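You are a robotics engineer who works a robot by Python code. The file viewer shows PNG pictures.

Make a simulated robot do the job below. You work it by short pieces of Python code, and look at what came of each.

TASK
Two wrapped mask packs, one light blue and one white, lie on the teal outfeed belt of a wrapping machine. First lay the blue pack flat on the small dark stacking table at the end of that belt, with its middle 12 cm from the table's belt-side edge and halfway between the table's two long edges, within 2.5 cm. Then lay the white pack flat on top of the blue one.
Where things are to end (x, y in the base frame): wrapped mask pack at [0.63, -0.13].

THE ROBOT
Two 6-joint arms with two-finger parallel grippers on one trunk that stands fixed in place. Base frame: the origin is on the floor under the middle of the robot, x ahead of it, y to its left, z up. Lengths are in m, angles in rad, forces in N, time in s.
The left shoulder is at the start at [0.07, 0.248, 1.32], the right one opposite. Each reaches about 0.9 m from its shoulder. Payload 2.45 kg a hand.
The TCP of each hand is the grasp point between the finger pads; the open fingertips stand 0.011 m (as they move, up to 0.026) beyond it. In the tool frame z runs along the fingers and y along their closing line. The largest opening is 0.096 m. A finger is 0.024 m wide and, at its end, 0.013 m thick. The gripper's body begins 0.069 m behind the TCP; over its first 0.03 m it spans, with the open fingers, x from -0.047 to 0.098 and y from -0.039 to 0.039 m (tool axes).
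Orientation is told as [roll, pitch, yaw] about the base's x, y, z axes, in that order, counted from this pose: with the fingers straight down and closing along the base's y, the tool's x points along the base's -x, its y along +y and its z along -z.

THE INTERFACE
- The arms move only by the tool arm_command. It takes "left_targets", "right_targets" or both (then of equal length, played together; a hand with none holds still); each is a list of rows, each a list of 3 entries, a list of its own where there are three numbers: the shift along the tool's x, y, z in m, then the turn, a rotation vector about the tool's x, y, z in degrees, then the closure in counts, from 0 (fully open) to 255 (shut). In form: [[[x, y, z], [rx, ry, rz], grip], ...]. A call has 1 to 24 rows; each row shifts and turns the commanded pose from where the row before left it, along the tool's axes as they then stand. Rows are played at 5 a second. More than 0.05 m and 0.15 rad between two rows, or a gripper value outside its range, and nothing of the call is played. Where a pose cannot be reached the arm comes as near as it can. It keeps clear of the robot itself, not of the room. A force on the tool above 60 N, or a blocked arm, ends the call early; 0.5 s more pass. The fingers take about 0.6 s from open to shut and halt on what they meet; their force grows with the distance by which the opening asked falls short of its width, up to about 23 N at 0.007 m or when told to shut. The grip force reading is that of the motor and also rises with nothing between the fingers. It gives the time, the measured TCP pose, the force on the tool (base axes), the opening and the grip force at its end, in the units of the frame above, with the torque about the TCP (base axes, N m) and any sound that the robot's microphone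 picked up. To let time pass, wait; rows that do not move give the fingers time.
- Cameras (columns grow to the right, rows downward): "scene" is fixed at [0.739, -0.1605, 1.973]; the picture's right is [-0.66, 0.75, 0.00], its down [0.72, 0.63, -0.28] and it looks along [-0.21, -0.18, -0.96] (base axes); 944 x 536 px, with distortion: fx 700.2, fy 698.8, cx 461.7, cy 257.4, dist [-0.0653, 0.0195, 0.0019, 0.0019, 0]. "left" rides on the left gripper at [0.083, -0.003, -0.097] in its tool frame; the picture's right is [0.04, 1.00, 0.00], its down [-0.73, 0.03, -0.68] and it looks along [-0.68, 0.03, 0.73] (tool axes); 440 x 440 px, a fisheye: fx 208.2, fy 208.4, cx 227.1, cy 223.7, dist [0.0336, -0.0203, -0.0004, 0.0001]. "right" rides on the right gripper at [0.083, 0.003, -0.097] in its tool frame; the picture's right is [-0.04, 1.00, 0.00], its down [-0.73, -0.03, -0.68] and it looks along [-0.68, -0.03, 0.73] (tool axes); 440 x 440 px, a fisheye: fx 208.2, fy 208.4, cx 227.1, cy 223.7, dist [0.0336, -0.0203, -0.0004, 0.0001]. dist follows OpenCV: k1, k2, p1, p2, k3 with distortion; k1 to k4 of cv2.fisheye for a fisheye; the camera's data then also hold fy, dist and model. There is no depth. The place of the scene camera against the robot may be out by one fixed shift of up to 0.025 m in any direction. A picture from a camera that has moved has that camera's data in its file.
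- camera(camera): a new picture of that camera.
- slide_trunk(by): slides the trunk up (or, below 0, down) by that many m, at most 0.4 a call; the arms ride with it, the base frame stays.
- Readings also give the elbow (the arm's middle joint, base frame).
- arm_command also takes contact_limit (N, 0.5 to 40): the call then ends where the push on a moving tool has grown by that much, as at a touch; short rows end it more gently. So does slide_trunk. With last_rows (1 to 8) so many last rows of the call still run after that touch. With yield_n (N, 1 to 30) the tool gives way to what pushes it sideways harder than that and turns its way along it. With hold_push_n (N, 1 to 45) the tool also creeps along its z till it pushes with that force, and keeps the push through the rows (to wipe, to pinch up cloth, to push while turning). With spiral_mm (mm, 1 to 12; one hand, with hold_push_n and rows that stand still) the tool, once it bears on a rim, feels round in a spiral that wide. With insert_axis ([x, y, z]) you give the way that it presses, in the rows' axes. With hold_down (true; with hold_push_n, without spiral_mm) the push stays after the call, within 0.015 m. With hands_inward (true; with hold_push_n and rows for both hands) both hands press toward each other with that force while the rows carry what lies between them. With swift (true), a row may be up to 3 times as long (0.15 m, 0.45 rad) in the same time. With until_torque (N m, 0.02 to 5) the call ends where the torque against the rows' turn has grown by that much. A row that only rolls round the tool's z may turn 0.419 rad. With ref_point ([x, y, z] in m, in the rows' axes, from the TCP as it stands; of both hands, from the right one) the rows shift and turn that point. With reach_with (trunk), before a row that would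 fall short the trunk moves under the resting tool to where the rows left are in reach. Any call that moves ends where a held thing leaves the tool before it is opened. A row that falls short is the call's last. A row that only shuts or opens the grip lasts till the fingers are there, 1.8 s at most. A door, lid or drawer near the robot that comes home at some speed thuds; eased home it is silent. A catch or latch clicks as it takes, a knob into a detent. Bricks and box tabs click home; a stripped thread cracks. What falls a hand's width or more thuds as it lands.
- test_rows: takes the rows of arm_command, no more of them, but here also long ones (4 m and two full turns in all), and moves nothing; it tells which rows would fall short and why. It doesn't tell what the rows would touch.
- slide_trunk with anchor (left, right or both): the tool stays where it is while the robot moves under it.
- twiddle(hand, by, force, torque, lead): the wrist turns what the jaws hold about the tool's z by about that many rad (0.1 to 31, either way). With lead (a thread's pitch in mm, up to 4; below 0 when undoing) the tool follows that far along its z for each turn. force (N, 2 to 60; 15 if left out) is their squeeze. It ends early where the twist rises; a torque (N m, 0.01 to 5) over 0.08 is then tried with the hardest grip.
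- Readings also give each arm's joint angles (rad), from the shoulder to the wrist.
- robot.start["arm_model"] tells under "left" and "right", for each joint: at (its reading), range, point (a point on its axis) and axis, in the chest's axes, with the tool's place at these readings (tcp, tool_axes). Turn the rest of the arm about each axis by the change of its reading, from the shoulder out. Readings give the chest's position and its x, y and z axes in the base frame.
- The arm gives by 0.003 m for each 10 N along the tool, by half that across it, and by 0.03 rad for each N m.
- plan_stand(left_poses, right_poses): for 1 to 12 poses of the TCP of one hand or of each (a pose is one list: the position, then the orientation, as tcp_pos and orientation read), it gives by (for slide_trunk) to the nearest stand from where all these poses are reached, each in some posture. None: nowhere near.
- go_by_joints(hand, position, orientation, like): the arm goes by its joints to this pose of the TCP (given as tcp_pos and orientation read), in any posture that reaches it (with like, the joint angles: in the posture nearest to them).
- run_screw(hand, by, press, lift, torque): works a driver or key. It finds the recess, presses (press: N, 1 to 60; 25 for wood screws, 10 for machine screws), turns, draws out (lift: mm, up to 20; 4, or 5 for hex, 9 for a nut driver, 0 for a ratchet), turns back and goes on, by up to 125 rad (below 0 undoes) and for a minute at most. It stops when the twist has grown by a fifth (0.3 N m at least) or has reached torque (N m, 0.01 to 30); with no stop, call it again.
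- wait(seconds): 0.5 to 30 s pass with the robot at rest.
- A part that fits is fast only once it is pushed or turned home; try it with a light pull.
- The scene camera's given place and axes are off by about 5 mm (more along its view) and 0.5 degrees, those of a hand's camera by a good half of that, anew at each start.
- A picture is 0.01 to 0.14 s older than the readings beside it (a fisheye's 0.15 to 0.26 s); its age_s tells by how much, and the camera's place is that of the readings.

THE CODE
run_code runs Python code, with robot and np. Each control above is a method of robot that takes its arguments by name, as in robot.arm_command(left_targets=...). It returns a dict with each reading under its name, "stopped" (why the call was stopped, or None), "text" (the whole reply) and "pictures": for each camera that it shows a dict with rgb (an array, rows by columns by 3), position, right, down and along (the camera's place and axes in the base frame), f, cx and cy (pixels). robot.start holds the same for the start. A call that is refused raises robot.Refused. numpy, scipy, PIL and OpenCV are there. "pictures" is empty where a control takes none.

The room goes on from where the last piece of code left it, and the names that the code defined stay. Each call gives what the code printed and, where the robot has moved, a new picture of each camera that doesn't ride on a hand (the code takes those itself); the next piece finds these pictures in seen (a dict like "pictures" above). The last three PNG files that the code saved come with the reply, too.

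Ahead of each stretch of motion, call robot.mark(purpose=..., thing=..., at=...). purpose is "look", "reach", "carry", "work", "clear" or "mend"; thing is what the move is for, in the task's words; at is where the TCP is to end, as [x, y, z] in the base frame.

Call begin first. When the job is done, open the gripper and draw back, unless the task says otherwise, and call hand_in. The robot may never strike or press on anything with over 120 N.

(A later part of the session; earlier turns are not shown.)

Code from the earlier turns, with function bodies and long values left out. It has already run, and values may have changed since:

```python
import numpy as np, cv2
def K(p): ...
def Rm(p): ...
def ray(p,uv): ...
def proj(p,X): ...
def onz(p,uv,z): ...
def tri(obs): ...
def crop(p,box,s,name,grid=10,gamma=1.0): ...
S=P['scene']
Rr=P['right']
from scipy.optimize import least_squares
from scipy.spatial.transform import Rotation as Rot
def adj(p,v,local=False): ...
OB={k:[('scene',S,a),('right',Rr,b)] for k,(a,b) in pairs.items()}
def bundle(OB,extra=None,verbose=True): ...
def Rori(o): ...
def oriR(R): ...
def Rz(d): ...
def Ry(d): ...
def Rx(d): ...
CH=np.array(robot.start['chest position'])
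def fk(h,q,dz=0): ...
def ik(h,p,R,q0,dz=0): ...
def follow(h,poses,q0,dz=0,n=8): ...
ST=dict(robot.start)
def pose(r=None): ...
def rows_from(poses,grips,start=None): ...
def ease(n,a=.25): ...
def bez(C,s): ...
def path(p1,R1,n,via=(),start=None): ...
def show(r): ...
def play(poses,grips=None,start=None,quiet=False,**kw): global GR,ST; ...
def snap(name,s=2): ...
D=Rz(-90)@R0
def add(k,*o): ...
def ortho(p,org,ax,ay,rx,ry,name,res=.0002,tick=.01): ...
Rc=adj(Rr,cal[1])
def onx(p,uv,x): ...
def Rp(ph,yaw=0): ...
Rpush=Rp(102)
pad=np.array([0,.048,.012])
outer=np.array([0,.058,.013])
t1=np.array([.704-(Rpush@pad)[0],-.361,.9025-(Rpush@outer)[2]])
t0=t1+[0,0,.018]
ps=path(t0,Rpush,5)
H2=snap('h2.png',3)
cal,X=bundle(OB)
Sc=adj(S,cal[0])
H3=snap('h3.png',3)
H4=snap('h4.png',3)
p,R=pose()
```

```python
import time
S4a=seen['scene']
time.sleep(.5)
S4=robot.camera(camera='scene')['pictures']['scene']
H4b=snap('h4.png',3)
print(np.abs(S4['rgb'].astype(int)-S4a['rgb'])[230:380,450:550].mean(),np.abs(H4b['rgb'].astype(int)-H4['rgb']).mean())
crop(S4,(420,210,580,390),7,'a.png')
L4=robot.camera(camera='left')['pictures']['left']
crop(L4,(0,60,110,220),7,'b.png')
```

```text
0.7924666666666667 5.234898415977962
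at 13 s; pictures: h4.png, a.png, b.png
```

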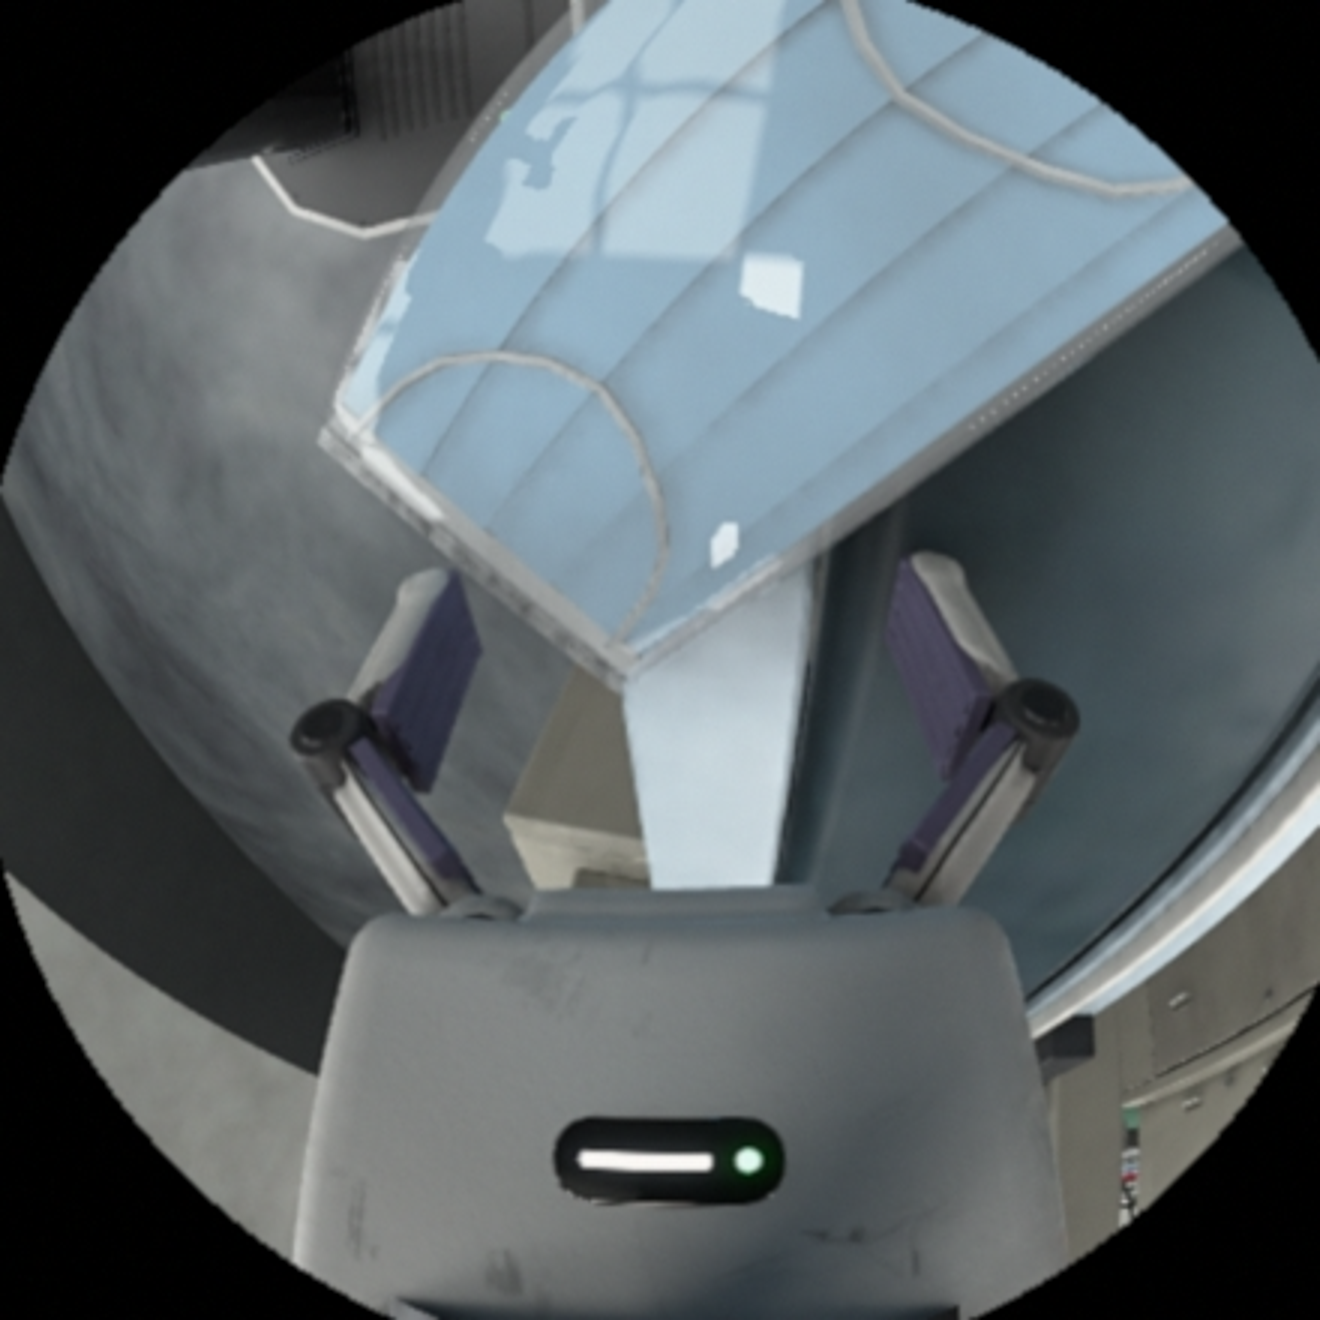

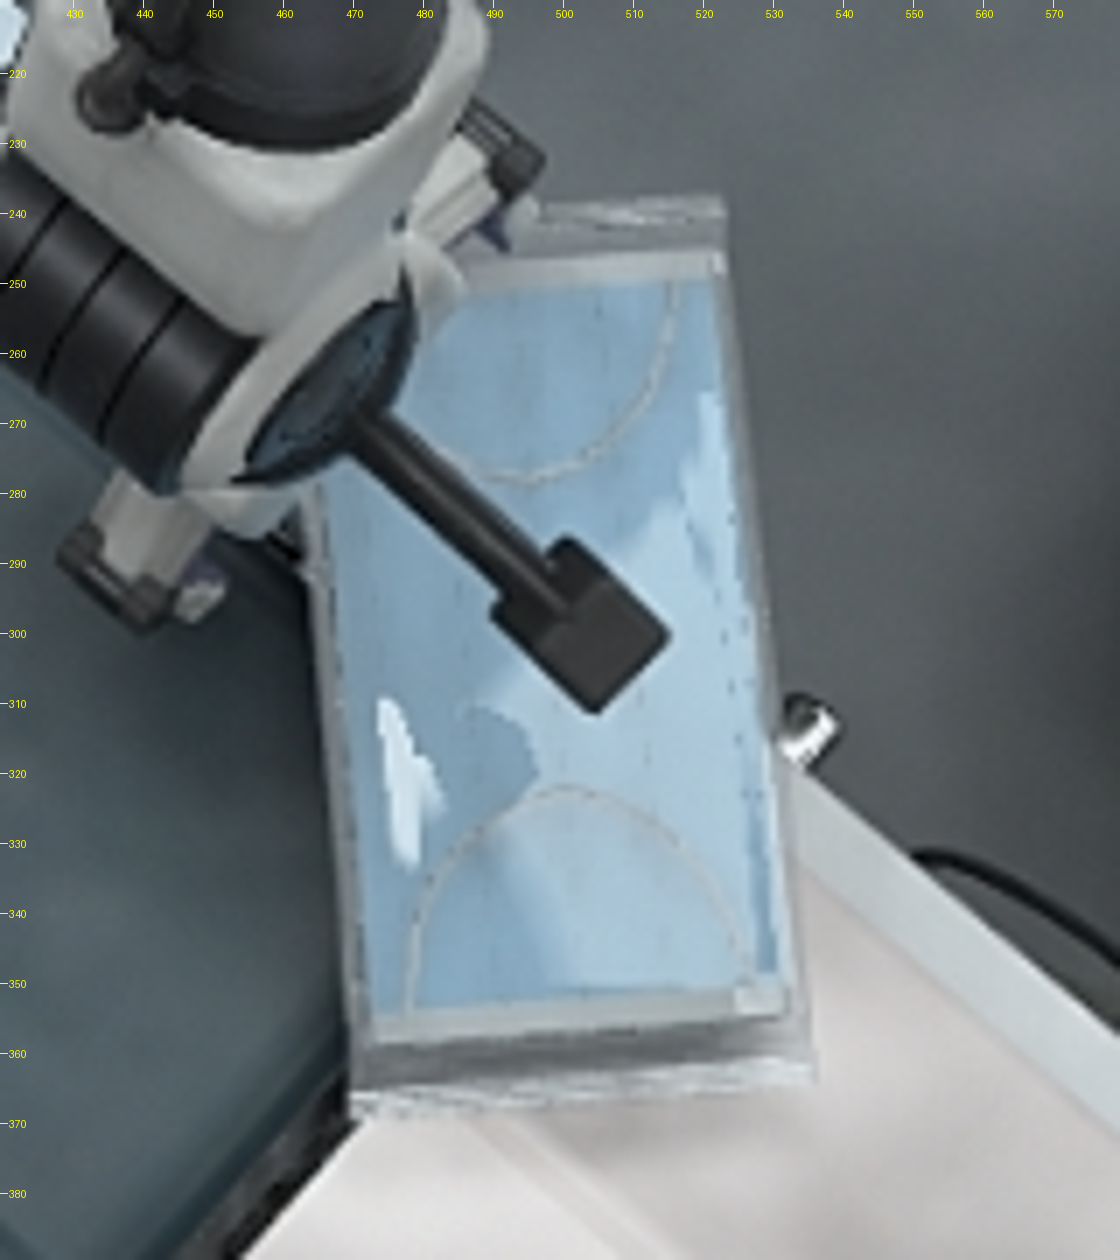

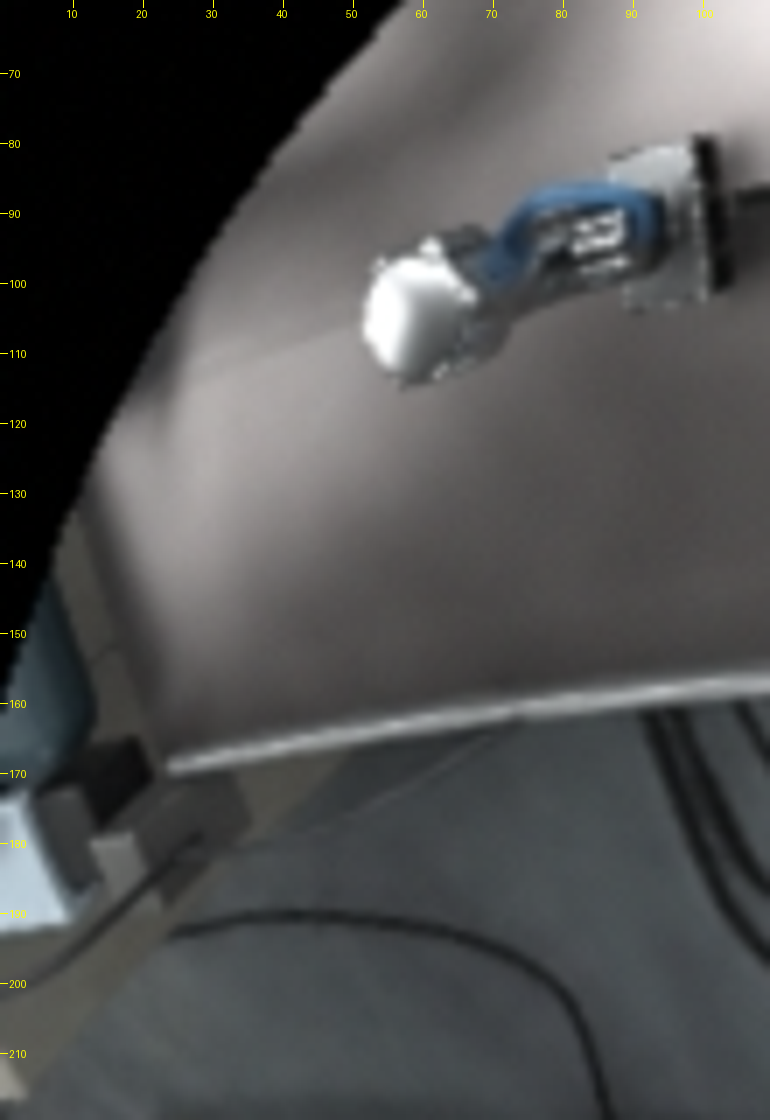

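```python
KP={'n-':(-.052,-.1015,0),'f-':(.052,-.1015,0),'n+':(-.052,.1015,0),'f+':(.052,.1015,0),
    'mn-':(-.046,-.087,.006),'mf-':(.046,-.087,.006),'mn+':(-.046,.087,.006),'mf+':(.046,.087,.006),'l+':(0,.036,.007),'l-':(0,-.036,.007)}
def fitpack(obs,x0):
    def f(x):
        R=Rot.from_euler('xyz',x[3:]).as_matrix()
        return np.concatenate([proj(p,x[:3]+R@np.array(KP[k]))-uv for p,k,uv in obs])
    o=least_squares(f,x0,loss='soft_l1')
    print('centre',o.x[:3].round(4),'rpy',np.degrees(o.x[3:]).round(1),'res',o.fun.round(1))
    return o.x[:3],Rot.from_euler('xyz',o.x[3:]).as_matrix()
h=adj(H4b,cal[1])
cb,Rb=fitpack([(Sc,'n-',(522.7,237.3)),(Sc,'n+',(536.3,364)),(Sc,'f+',(469.5,369.7)),(Sc,'mf+',(472.7,358.3)),(Sc,'mn+',(531.7,354.3)),(Sc,'mn-',(521.5,245)),(Sc,'l+',(500.5,322.3)),(Sc,'l-',(495.5,277.7)),
 (h,'n-',(105.5,145.7)),(h,'f-',(207,232))],[.54,-.3,.908,0,0,-.75])
for k in ['n-','f-','n+','f+']: print(k,(cb+Rb@np.array(KP[k])).round(4))
print(tri([(Sc,(522.7,237.3)),(h,(105.5,145.7))]))
ortho(adj(S4,cal[0]),[0,0,.906],[1,0,0],[0,1,0],(.40,.68),(-.44,-.16),'b.png',res=.00025)
ortho(h,[0,0,.912],[1,0,0],[0,1,0],(.40,.68),(-.44,-.16),'a.png',res=.00025)
```

```text
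centre [ 0.5301 -0.2876  0.9065] rpy [ -0.4  -4.  -43.6] res [-0.8  0.7  0.4 -0.4 -0.  -0.7  0.1  0.4  0.7 -0.4 -1.7  0.7 -1.1  1.1
 -0.8  0.6 -0.2  0.1 -2.2 -0.2]
n- [ 0.4225 -0.3253  0.9037]
f- [ 0.4976 -0.3969  0.9108]
n+ [ 0.5626 -0.1784  0.9022]
f+ [ 0.6377 -0.25    0.9094]
(array([ 0.42019052, -0.32577342,  0.90128464]), [np.float64(0.0003648795254024363), np.float64(0.00036487952540246446)])
at 13 s; pictures: b.png, a.png
```

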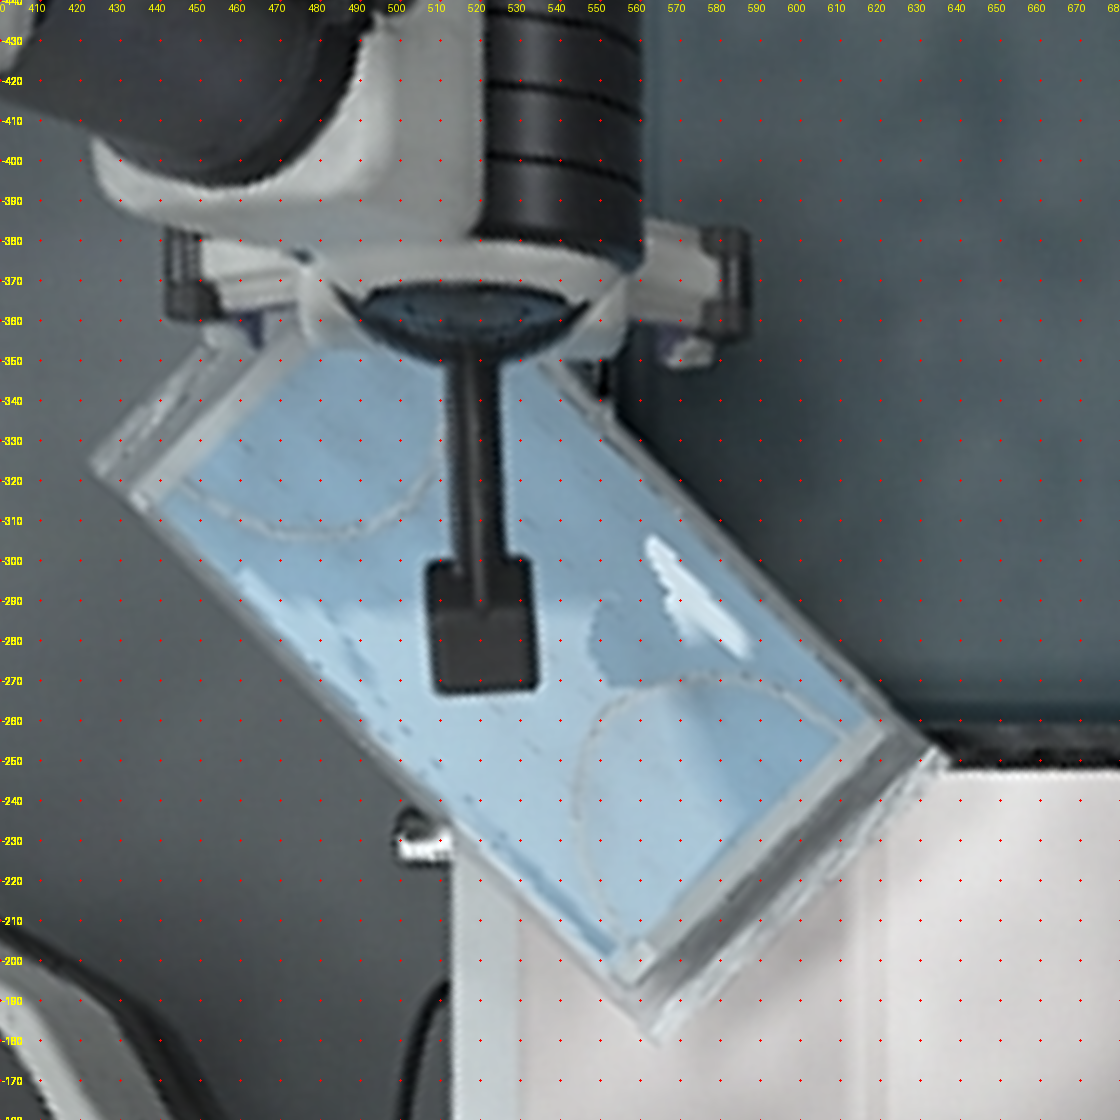

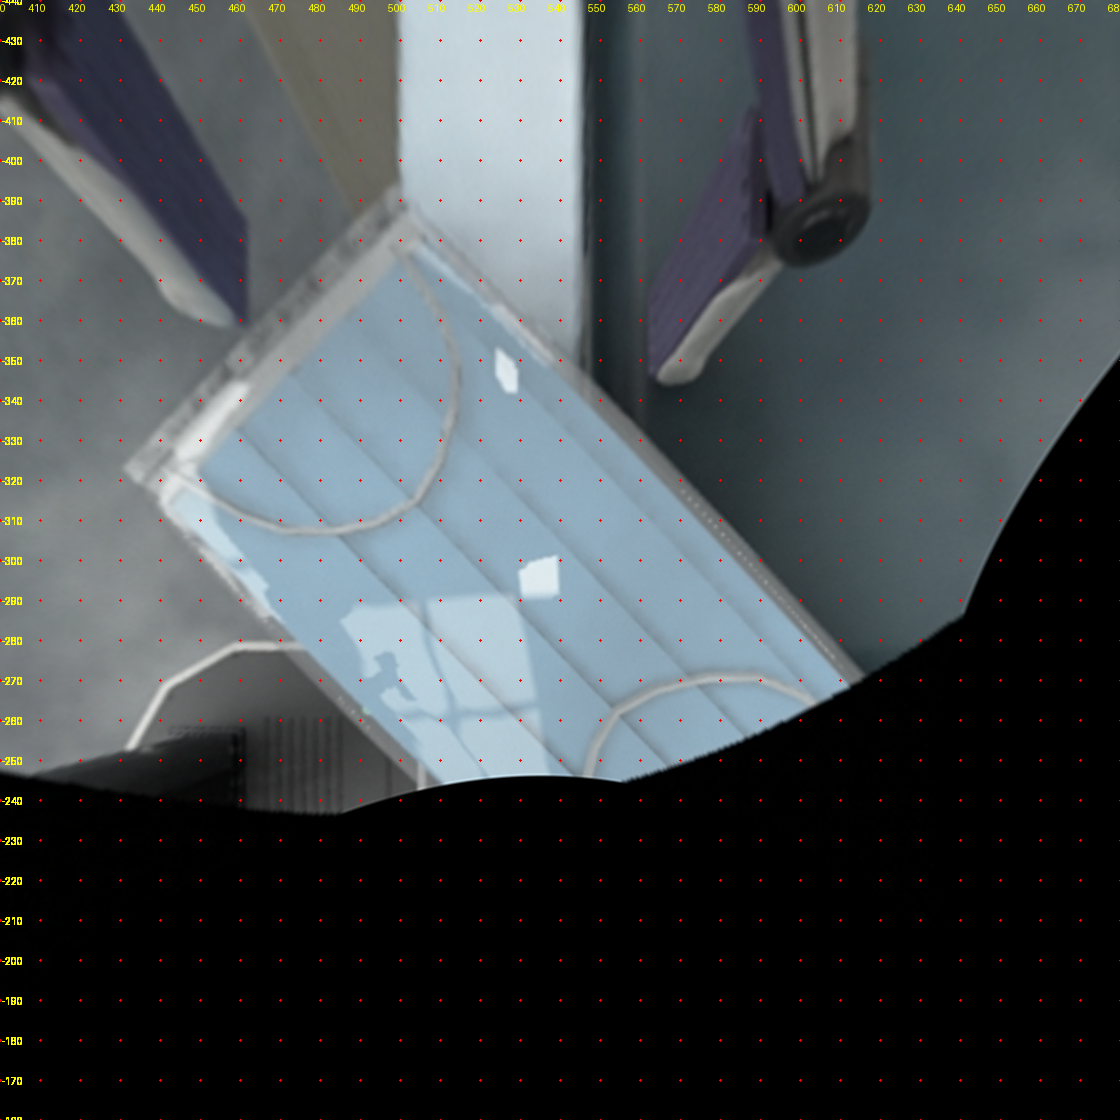

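```python
g=lambda p:cv2.cvtColor(p['rgb'],cv2.COLOR_RGB2GRAY).astype(np.float32)[150:260,222:372]
print('white shift px',cv2.phaseCorrelate(g(S),g(S4)))
for yaw in (-43.6,-35,-25,-15):
  for dz in (.03,0,-.1):
    out=[]
    for ph in (-4,0,5,10,15):
        pt=cb+Rb@[-.05,-.05,0]
        q,e=ik('right',pt,Rp(ph,yaw),[1.4,-.2,0,1.7,.6,1.6,1.5],dz)
        out.append('%d:'%ph+str(q[[1,4,5,6]].round(2))+' %.3f'%e)
    print(yaw,dz,out)
print(pt)
for ph in (0,5,10):
    print(robot.plan_stand(right_poses=[pt.tolist()+oriR(Rp(ph,-40)).tolist()])['text'])
```

```text
white shift px ((-0.02829412118407504, -0.007091311070659856), 0.9981082176102533)
-43.6 0.03 ['-4:[-0.25  1.07  1.91  1.85] 0.000', '0:[-0.27  1.07  1.84  1.86] 0.000', '5:[-0.28  1.06  1.76  1.88] 0.000', '10:[-0.29  1.05  1.67  1.9 ] 0.000', '15:[-0.3   1.02  1.58  1.92] 0.000']
-43.6 0 ['-4:[-0.28  1.11  1.91  1.89] 0.000', '0:[-0.29  1.11  1.84  1.91] 0.000', '5:[-0.31  1.09  1.75  1.92] 0.000', '10:[-0.32  1.07  1.65  1.94] 0.000', '15:[-0.33  1.04  1.56  1.95] 0.000']
-43.6 -0.1 ['-4:[-0.39  1.22  1.83  2.01] 0.000', '0:[-0.4   1.2   1.75  2.02] 0.002', '5:[-0.4   1.15  1.67  2.02] 0.006', '10:[-0.4   1.1   1.58  2.03] 0.010', '15:[-0.4   1.05  1.48  2.04] 0.011']
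-35 0.03 ['-4:[-0.2   0.89  2.    1.86] 0.000', '0:[-0.21  0.89  1.93  1.88] 0.000', '5:[-0.22  0.87  1.86  1.89] 0.000', '10:[-0.23  0.86  1.77  1.91] 0.000', '15:[-0.24  0.83  1.69  1.92] 0.000']
-35 0 ['-4:[-0.22  0.93  2.    1.91] 0.000', '0:[-0.24  0.92  1.94  1.92] 0.000', '5:[-0.25  0.9   1.86  1.93] 0.000', '10:[-0.26  0.88  1.77  1.94] 0.000', '15:[-0.27  0.85  1.69  1.95] 0.000']
-35 -0.1 ['-4:[-0.31  1.04  1.97  2.04] 0.000', '0:[-0.33  1.02  1.9   2.05] 0.000', '5:[-0.35  0.99  1.8   2.05] 0.000', '10:[-0.37  0.96  1.7   2.05] 0.000', '15:[-0.37  0.91  1.6   2.05] 0.000']
-25 0.03 ['-4:[-0.15  0.68  2.01  1.82] 0.022', '0:[-0.14  0.66  2.01  1.84] 0.009', '5:[-0.14  0.63  1.97  1.85] 0.000', '10:[-0.15  0.61  1.9   1.86] 0.000', '15:[-0.15  0.59  1.82  1.86] 0.000']
-25 0 ['-4:[-0.18  0.74  2.01  1.86] 0.027', '0:[-0.17  0.7   2.01  1.88] 0.014', '5:[-0.16  0.65  1.99  1.89] 0.000', '10:[-0.16  0.63  1.91  1.89] 0.000', '15:[-0.16  0.61  1.83  1.89] 0.000']
-25 -0.1 ['-4:[-0.29  0.88  2.01  2.01] 0.026', '0:[-0.26  0.82  2.01  2.01] 0.014', '5:[-0.22  0.74  2.    2.  ] 0.000', '10:[-0.23  0.7   1.91  1.99] 0.000', '15:[-0.23  0.66  1.82  1.98] 0.000']
-15 0.03 ['-4:[-0.07  0.41  2.01  1.74] 0.043', '0:[-0.06  0.39  2.01  1.74] 0.030', '5:[-0.05  0.36  2.01  1.75] 0.014', '10:[-0.04  0.33  2.    1.75] 0.000', '15:[-0.04  0.31  1.92  1.75] 0.000']
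-15 0 ['-4:[-0.1   0.47  2.01  1.77] 0.051', '0:[-0.09  0.44  2.01  1.77] 0.037', '5:[-0.07  0.39  2.01  1.77] 0.021', '10:[-0.05  0.34  2.01  1.77] 0.004', '15:[-0.04  0.32  1.94  1.76] 0.000']
-15 -0.1 ['-4:[-0.25  0.68  2.01  1.93] 0.056', '0:[-0.21  0.61  2.01  1.91] 0.044', '5:[-0.15  0.51  2.01  1.87] 0.028', '10:[-0.1   0.41  2.01  1.83] 0.012', '15:[-0.06  0.34  1.98  1.8 ] 0.000']
[ 0.45946901 -0.28938664  0.90342422]
by: 0.0
by: 0.0
by: 0.0
at 13 s; pictures: scene
```

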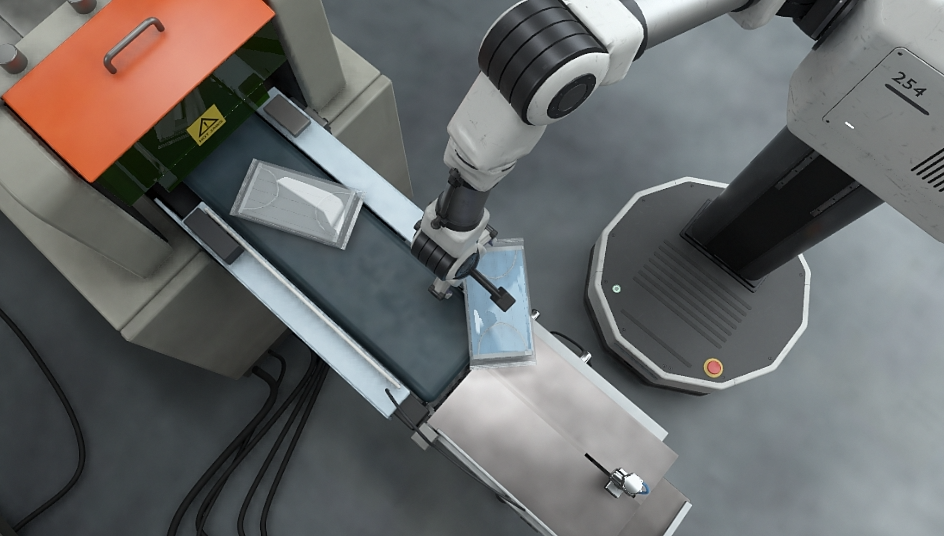

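```python
import itertools
def tipz(gap):
    yk=gap/2+.011-.026
    return .012+np.sqrt(.047**2-yk**2)-np.sqrt(.047**2-.033**2)
def boxpts(lo,hi,st=.006):
    return np.array(list(itertools.product(*[np.linspace(a,b,max(2,int((b-a)/st)+1)) for a,b in zip(lo,hi)])))
BODY=np.r_[boxpts((-.047,-.04,-.2),(.04,.04,-.067),.015),boxpts((.06,-.016,-.12),(.1,.02,-.075),.012)]
def hand(gap):
    t=tipz(gap);h=gap/2
    f=np.r_[boxpts((-.012,h,t-.04),(.012,h+.0125,t)),boxpts((-.015,h+.004,t-.052),(.015,h+.0185,t-.039))]
    l=np.array([[x,(h+.016)*(1-s)+.032*s,(t-.047)*(1-s)-.066*s] for x in(-.012,.012) for s in np.linspace(0,1,6)])
    f=np.r_[f,l]
    return np.r_[f,f*[1,-1,1],BODY]
def sdbox(Pt,c,R,hs):
    q=np.abs((Pt-c)@R)-hs
    return (np.linalg.norm(np.maximum(q,0),axis=1)+np.minimum(q.max(1),0)).min()
def aabb(lo,hi): return ((np.array(lo)+hi)/2,np.eye(3),(np.array(hi)-lo)/2)
ENV={'rail':aabb((.4926,-.82,.75),(.546,-.295,.897)),'belt':aabb((.555,-.9,.86),(.715,-.262,.9005)),'block':aabb((.504,-.295,.85),(.546,-.256,.891)),
 'table':aabb((.516,-.251,.83),(.739,.08,.856)),'lip':aabb((.499,-.25,.82),(.52,.05,.845)),'bolt':aabb((.478,-.40,.86),(.493,-.325,.88)),'post':aabb((.59,.01,.85),(.64,.06,.965)),
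 'rod':aabb((.724,-.76,.89),(.733,-.31,.916))}
HS=np.array([.051,.1015,.009])
def clear(poses,gaps,extra={},start=None):
    E={**ENV,**extra}
    for (p,R),g in zip(poses,gaps):
        Pt=p+hand(g)@R.T
        d={k:sdbox(Pt,*v) for k,v in E.items()}
        z=R[:,2]
        print(p.round(3),'pitch %.0f gap %.3f'%(np.degrees(np.arctan2(-z[2],R[2,1])),g),{k:round(v*1000) for k,v in d.items() if v<.03})
def cnt(gap): return int(round(255*(1-gap/.096)))
def jpath(p1,R1,n,via,qg,wf=lambda s:s):
    p0,Ra=pose(); dz=ST['chest position'][2]-CH[2]
    q0,e0=ik('right',p0,Ra,ST['right_joint angles'],dz); q1,e1=ik('right',np.array(p1),R1,qg,dz)
    print('q0',q0.round(2),'q1',q1.round(2),e0,e1)
    out=[];q=q0.copy();Q=[]
    for s in ease(n):
        pt=bez([p0,*via,p1],s); q[4:]=q0[4:]+(q1[4:]-q0[4:])*wf(s)
        def f(x):
            qq=q.copy();qq[[0,1,3]]=x;return fk('right',qq,dz)[0]-pt
        q[[0,1,3]]=least_squares(f,q[[0,1,3]]).x
        U,_,Vt=np.linalg.svd(fk('right',q,dz)[1])
        out.append((pt,U@Vt));Q.append(q.copy())
    out[-1]=(np.array(p1),R1)
    print(np.min(Q,0).round(2),np.max(Q,0).round(2))
    return out
pre=cb+Rb@[-.088,-.054,0]
Rpre=Rp(2,-38)
ps=jpath(pre,Rpre,20,[[.522,-.365,1.02],[.405,-.25,.985]],[1.4,-.3,0,1.7,1,1.8,1.9])
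gaps=np.r_[[.096]*10,np.linspace(.096,.05,8),.05,.05]
clear(ps,gaps,{'blue':(cb,Rb,HS)})
print(robot.test_rows(right_targets=rows_from(ps,[cnt(g) for g in gaps]))['text'])
print(max(np.linalg.norm(r[1]) for r in rows_from(ps,[0]*20)))
```

```text
q0 [ 1.9   0.27  0.    1.52 -0.25 -0.59  1.55] q1 [ 1.28 -0.34  0.    1.83  1.08  1.89  1.99] 2.8105778560951476e-13 3.3196840334041996e-10
[ 1.28 -0.41  0.    1.54 -0.24 -0.57  1.55] [2.14 0.48 0.   2.32 1.08 1.89 1.99]
[ 0.519 -0.362  0.928] pitch 102 gap 0.096 {'rail': 20, 'belt': 4, 'blue': 9}
[ 0.519 -0.362  0.934] pitch 99 gap 0.096 {'rail': 24, 'belt': 11, 'blue': 12}
[ 0.519 -0.361  0.942] pitch 96 gap 0.096 {'belt': 22, 'blue': 17}
[ 0.516 -0.359  0.952] pitch 92 gap 0.096 {'blue': 24}
[ 0.512 -0.355  0.963] pitch 89 gap 0.096 {}
[ 0.505 -0.348  0.972] pitch 85 gap 0.096 {}
[ 0.496 -0.339  0.978] pitch 82 gap 0.096 {}
[ 0.487 -0.33   0.981] pitch 77 gap 0.096 {}
[ 0.477 -0.32   0.982] pitch 70 gap 0.096 {}
[ 0.466 -0.309  0.98 ] pitch 63 gap 0.096 {}
[ 0.456 -0.299  0.976] pitch 55 gap 0.096 {}
[ 0.447 -0.289  0.97 ] pitch 48 gap 0.089 {}
[ 0.439 -0.28   0.961] pitch 41 gap 0.083 {'blue': 30}
[ 0.432 -0.273  0.951] pitch 34 gap 0.076 {'blue': 29}
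[ 0.428 -0.268  0.938] pitch 27 gap 0.070 {'blue': 29}
[ 0.426 -0.265  0.926] pitch 19 gap 0.063 {'blue': 27}
[ 0.426 -0.265  0.915] pitch 12 gap 0.057 {'blue': 24}
[ 0.428 -0.265  0.907] pitch 7 gap 0.050 {'blue': 20}
[ 0.429 -0.266  0.903] pitch 3 gap 0.050 {'blue': 17}
[ 0.429 -0.266  0.901] pitch 2 gap 0.050 {'blue': 16}
every row is in reach
10.331819464903848
at 13 s; pictures: scene
```

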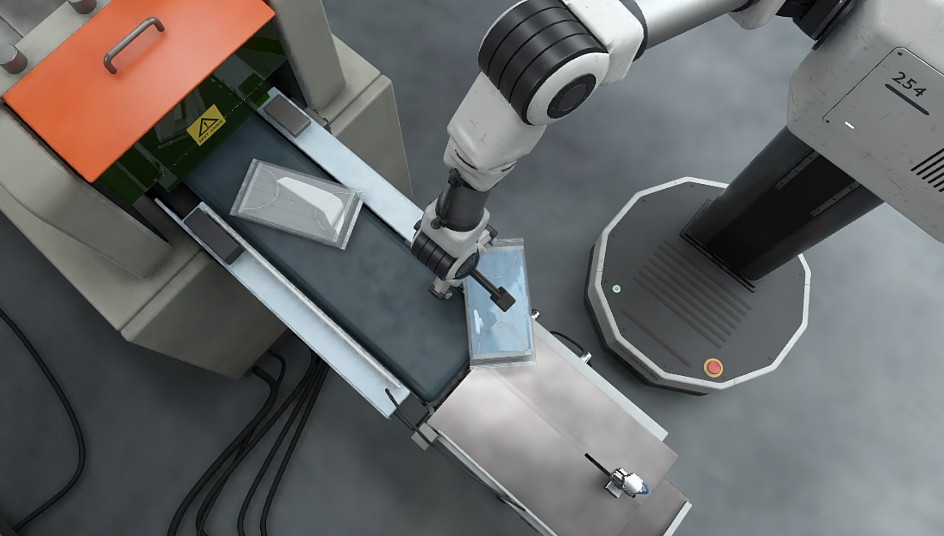

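```python
def retime(ps,n,start=None,a=.2,wr=.25):
    al=[start or pose()]+ps
    d=[0]+[np.hypot(np.linalg.norm(b[0]-a_[0]),wr*Rot.from_matrix(b[1]@a_[1].T).magnitude()) for a_,b in zip(al,al[1:])]
    c=np.cumsum(d);c/=c[-1];out=[]
    for s in ease(n,a):
        i=min(max(np.searchsorted(c,s-1e-12),1),len(al)-1);u=(s-c[i-1])/(c[i]-c[i-1])
        (pa,Ra),(pb,Rb_)=al[i-1],al[i]
        out.append((pa+(pb-pa)*u,Rot.from_rotvec(Rot.from_matrix(Rb_@Ra.T).as_rotvec()*u).as_matrix()@Ra))
    return out
Rpre=Rp(2,-36)
ps=retime(jpath(pre,Rpre,40,[[.522,-.37,1.025],[.40,-.265,.99]],[1.4,-.3,0,1.7,1,1.8,1.9]),22)
gaps=np.r_[[.096]*11,np.linspace(.096,.05,8),.05,.05,.05]
clear(ps,gaps,{'blue':(cb,Rb,HS)})
t=robot.test_rows(right_targets=rows_from(ps,[cnt(g) for g in gaps]))['text'];print(t)
m=max(np.linalg.norm(r[1]) for r in rows_from(ps,[0]*22));print(m)
if m<8.5 and t.startswith('every'):
    robot.mark(purpose='reach',thing='blue mask pack',at=(cb+Rb@[-.049,-.054,0]).tolist())
    play(ps,[cnt(g) for g in gaps]); print(pre)
    H5=snap('h5.png',3)
```

```text
q0 [ 1.9   0.27  0.    1.52 -0.25 -0.59  1.55] q1 [ 1.28 -0.33  0.    1.85  1.04  1.92  1.99] 2.8105778560951476e-13 9.61813678844723e-10
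[ 1.28 -0.38  0.    1.53 -0.25 -0.58  1.55] [2.16 0.51 0.   2.34 1.04 1.92 1.99]
[ 0.519 -0.362  0.928] pitch 102 gap 0.096 {'rail': 20, 'belt': 3, 'blue': 9}
[ 0.519 -0.362  0.932] pitch 100 gap 0.096 {'rail': 23, 'belt': 8, 'blue': 11}
[ 0.519 -0.362  0.938] pitch 98 gap 0.096 {'rail': 28, 'belt': 16, 'blue': 15}
[ 0.518 -0.362  0.946] pitch 95 gap 0.096 {'belt': 27, 'blue': 20}
[ 0.516 -0.36   0.955] pitch 92 gap 0.096 {'blue': 27}
[ 0.512 -0.358  0.964] pitch 89 gap 0.096 {}
[ 0.506 -0.353  0.972] pitch 86 gap 0.096 {}
[ 0.498 -0.346  0.98 ] pitch 83 gap 0.096 {}
[ 0.486 -0.336  0.985] pitch 77 gap 0.096 {}
[ 0.475 -0.327  0.986] pitch 71 gap 0.096 {}
[ 0.466 -0.318  0.984] pitch 65 gap 0.096 {}
[ 0.458 -0.31   0.982] pitch 58 gap 0.096 {}
[ 0.45  -0.302  0.977] pitch 52 gap 0.089 {}
[ 0.441 -0.293  0.97 ] pitch 46 gap 0.083 {'blue': 28}
[ 0.433 -0.284  0.96 ] pitch 38 gap 0.076 {'blue': 25}
[ 0.428 -0.276  0.947] pitch 31 gap 0.070 {'blue': 25}
[ 0.425 -0.271  0.934] pitch 23 gap 0.063 {'blue': 25}
[ 0.425 -0.268  0.921] pitch 15 gap 0.057 {'blue': 22}
[ 0.426 -0.267  0.911] pitch 9 gap 0.050 {'blue': 20}
[ 0.428 -0.266  0.905] pitch 5 gap 0.050 {'blue': 18}
[ 0.429 -0.266  0.902] pitch 3 gap 0.050 {'blue': 16}
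[ 0.429 -0.266  0.901] pitch 2 gap 0.050 {'blue': 16}
every row is in reach
8.277232404624463
stopped: None | t 17.9
   right_tcp_pos [0.4306, -0.264, 0.9021]
   right_orientation [1.537, -0.001, -2.203]
   right_force [0.0, -0.2, -1.1]
   right_wrist_torque [-0.01, -0.02, -0.03]
   right_finger_gap 0.0506
   right_grip_force 0.1
   right_joint angles [1.278, -0.339, 0.0, 1.854, 1.056, 1.925, 2.0]
   chest position [0.005, 0.0018, 1.3202]
  > right joints allow a turn about the tool's z of: [0.873, -4.887]
[ 0.42926537 -0.26612712  0.90082909]
at 18 s; pictures: scene, h5.png
```

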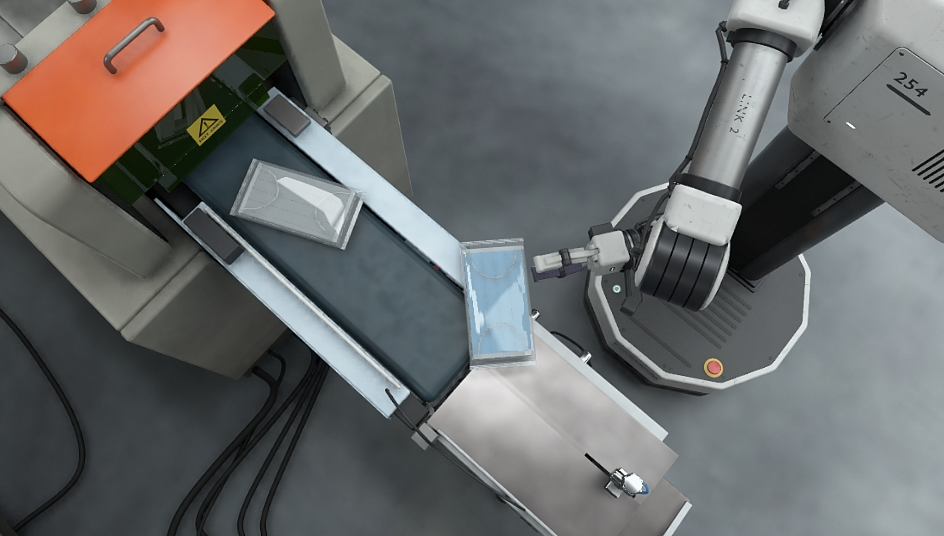

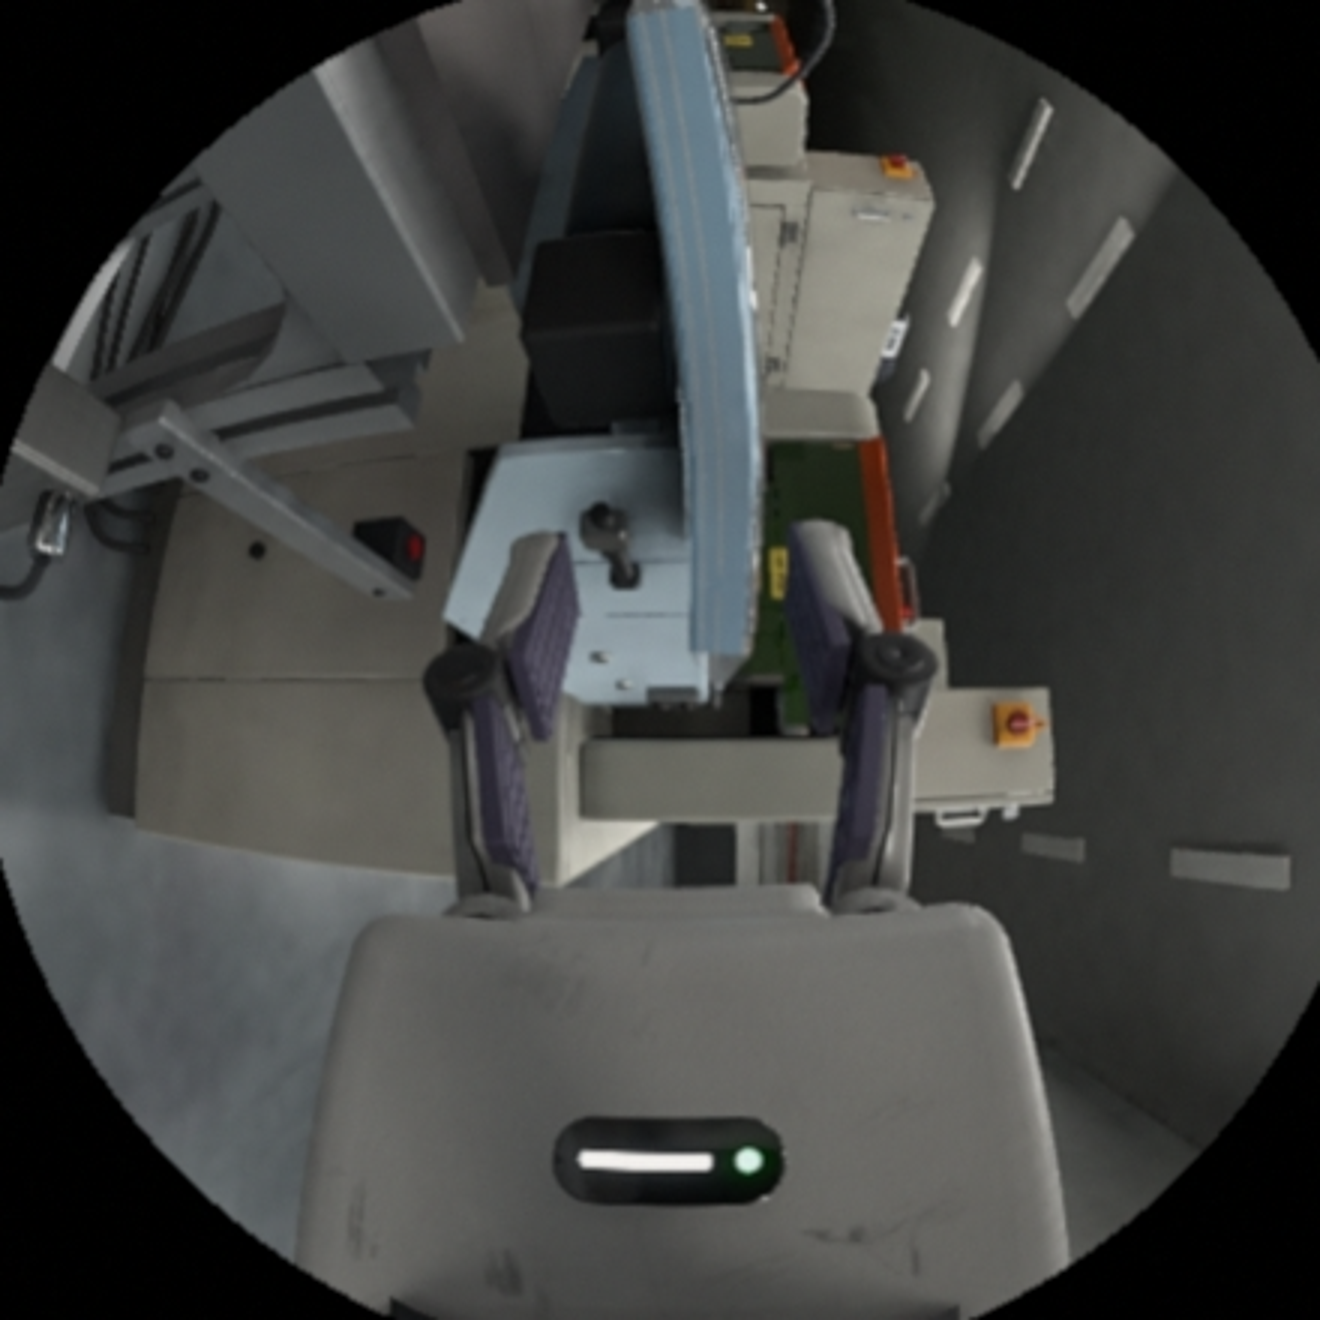

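```python
H5=robot.camera(camera='right')['pictures']['right']
h=adj(H5,cal[1]); Z=Rz(-43.6)
o=np.r_[cb[:2],0]+Z@[-.047,0,0]
ortho(h,o,Z[:,1],[0,0,1],(-.12,.12),(.86,.94),'a.png',res=.00016)
S5=seen['scene']
ortho(adj(S5,cal[0]),[0,0,.906],[1,0,0],[0,1,0],(.38,.68),(-.44,-.16),'b.png',res=.00025)
```

```text
at 18 s; pictures: a.png, b.png
```

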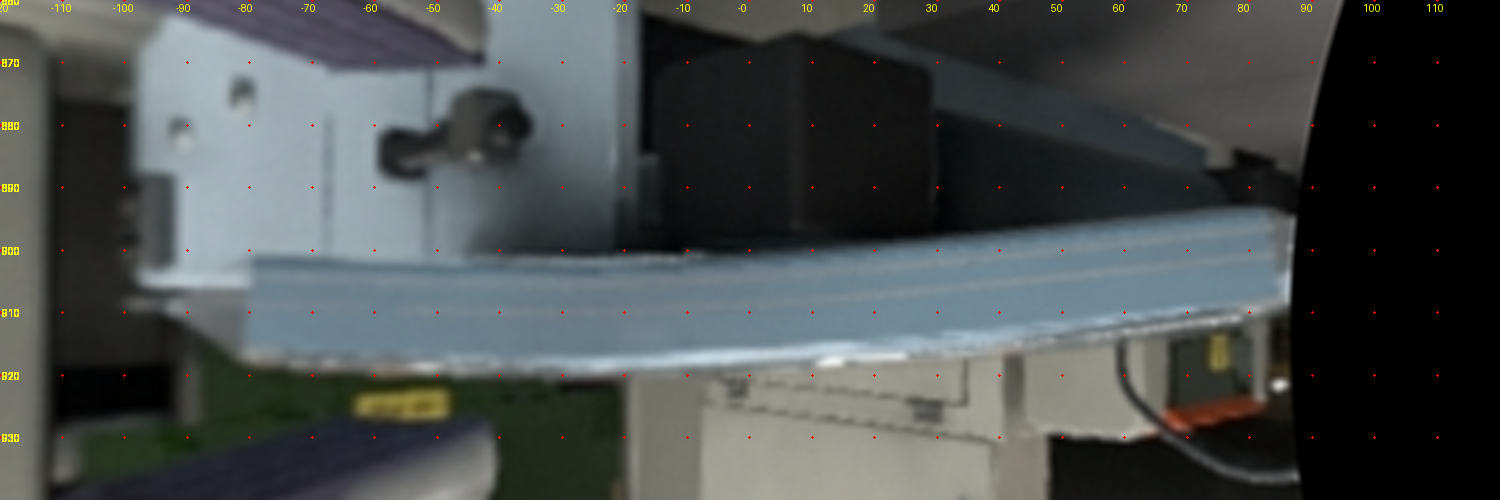

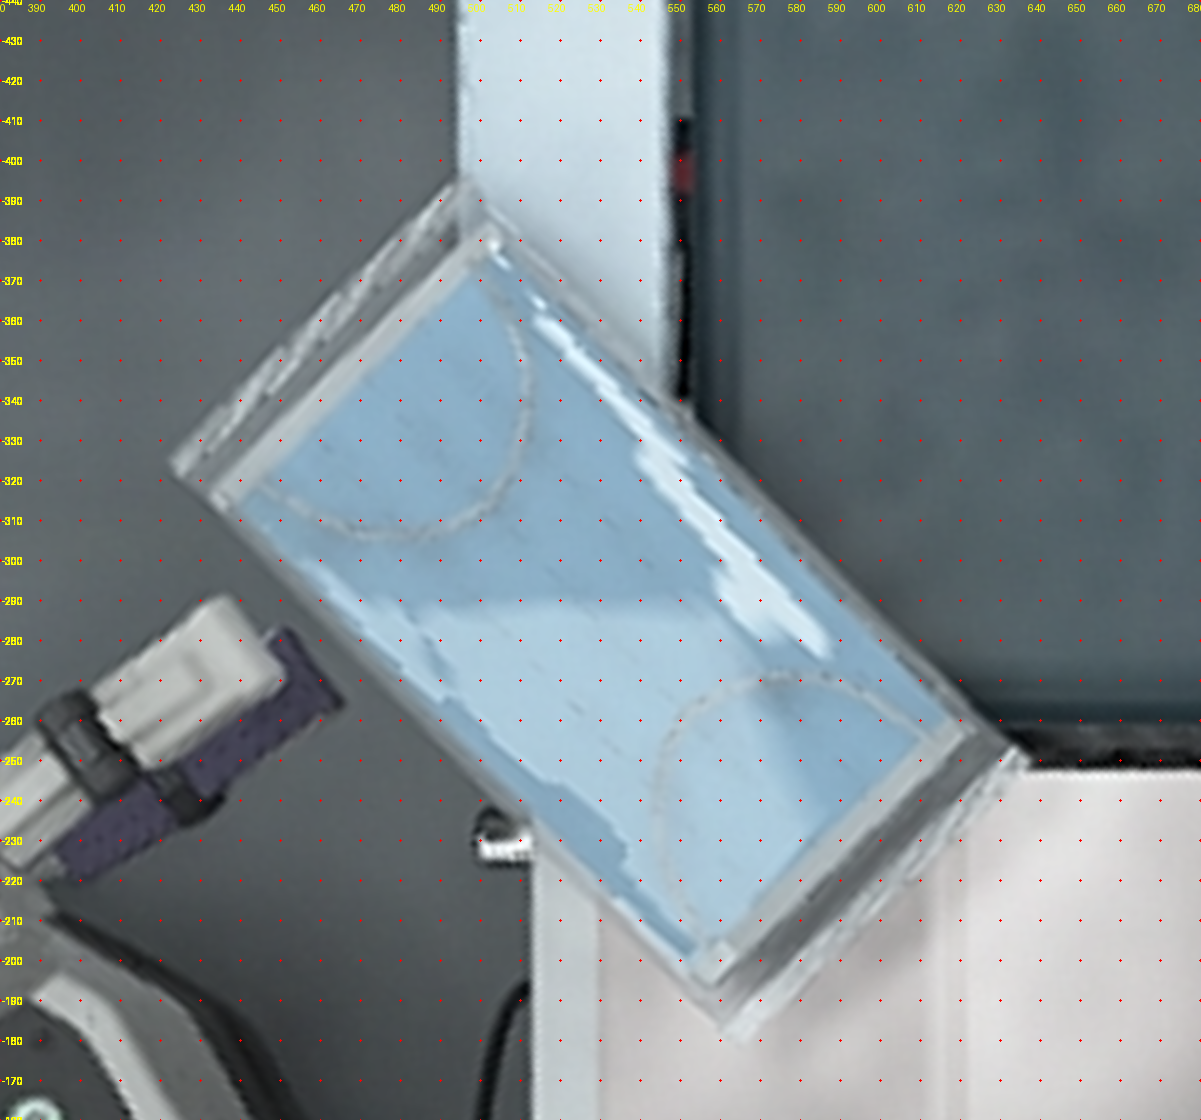

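```python
gp=np.r_[cb[:2],.910]+Z@[-.048,-.053,0]; Rg=Rp(0,-43.6)
p,R=pose()
ps=path(gp,Rg,6,via=[p+[.008,-.008,.008]])
gaps=[.05,.05,.048,.046,.042,.038]
clear(ps,gaps,{'blue':(np.r_[cb[:2],.91],Z,HS)})
print(robot.test_rows(right_targets=rows_from(ps,[cnt(g) for g in gaps]))['text'])
play(ps+[(gp,Rg)]*3,[cnt(g) for g in gaps+[.028,.019,.012]])
H6=snap('h6.png',3);print(gp)
```

```text
[ 0.432 -0.265  0.903] pitch 2 gap 0.050 {'blue': 12}
[ 0.436 -0.27   0.906] pitch 1 gap 0.050 {'blue': 12}
[ 0.442 -0.275  0.908] pitch 1 gap 0.048 {'rail': 28, 'blue': 13}
[ 0.448 -0.282  0.909] pitch 1 gap 0.046 {'rail': 19, 'block': 29, 'bolt': 26, 'blue': 13}
[ 0.456 -0.29   0.91 ] pitch 0 gap 0.042 {'rail': 10, 'block': 22, 'bolt': 15, 'blue': 12}
[ 0.459 -0.293  0.91 ] pitch 0 gap 0.038 {'rail': 7, 'block': 20, 'bolt': 11, 'blue': 10}
every row is in reach
stopped: None | t 20.8
   right_tcp_pos [0.4583, -0.2947, 0.9102]
   right_orientation [1.573, -0.005, -2.333]
   right_force [0.5, 1.4, 1.3]
   right_wrist_torque [-0.03, 0.0, 0.04]
   right_finger_gap 0.0111
   right_grip_force 6.3
   right_joint angles [1.332, -0.286, 0.0, 1.787, 1.108, 1.848, 1.932]
   chest position [0.0052, 0.0017, 1.3202]
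  > right joints allow a turn about the tool's z of: [1.047, -4.887]
[ 0.45877974 -0.29290153  0.91      ]
at 21 s; pictures: scene, h6.png
```

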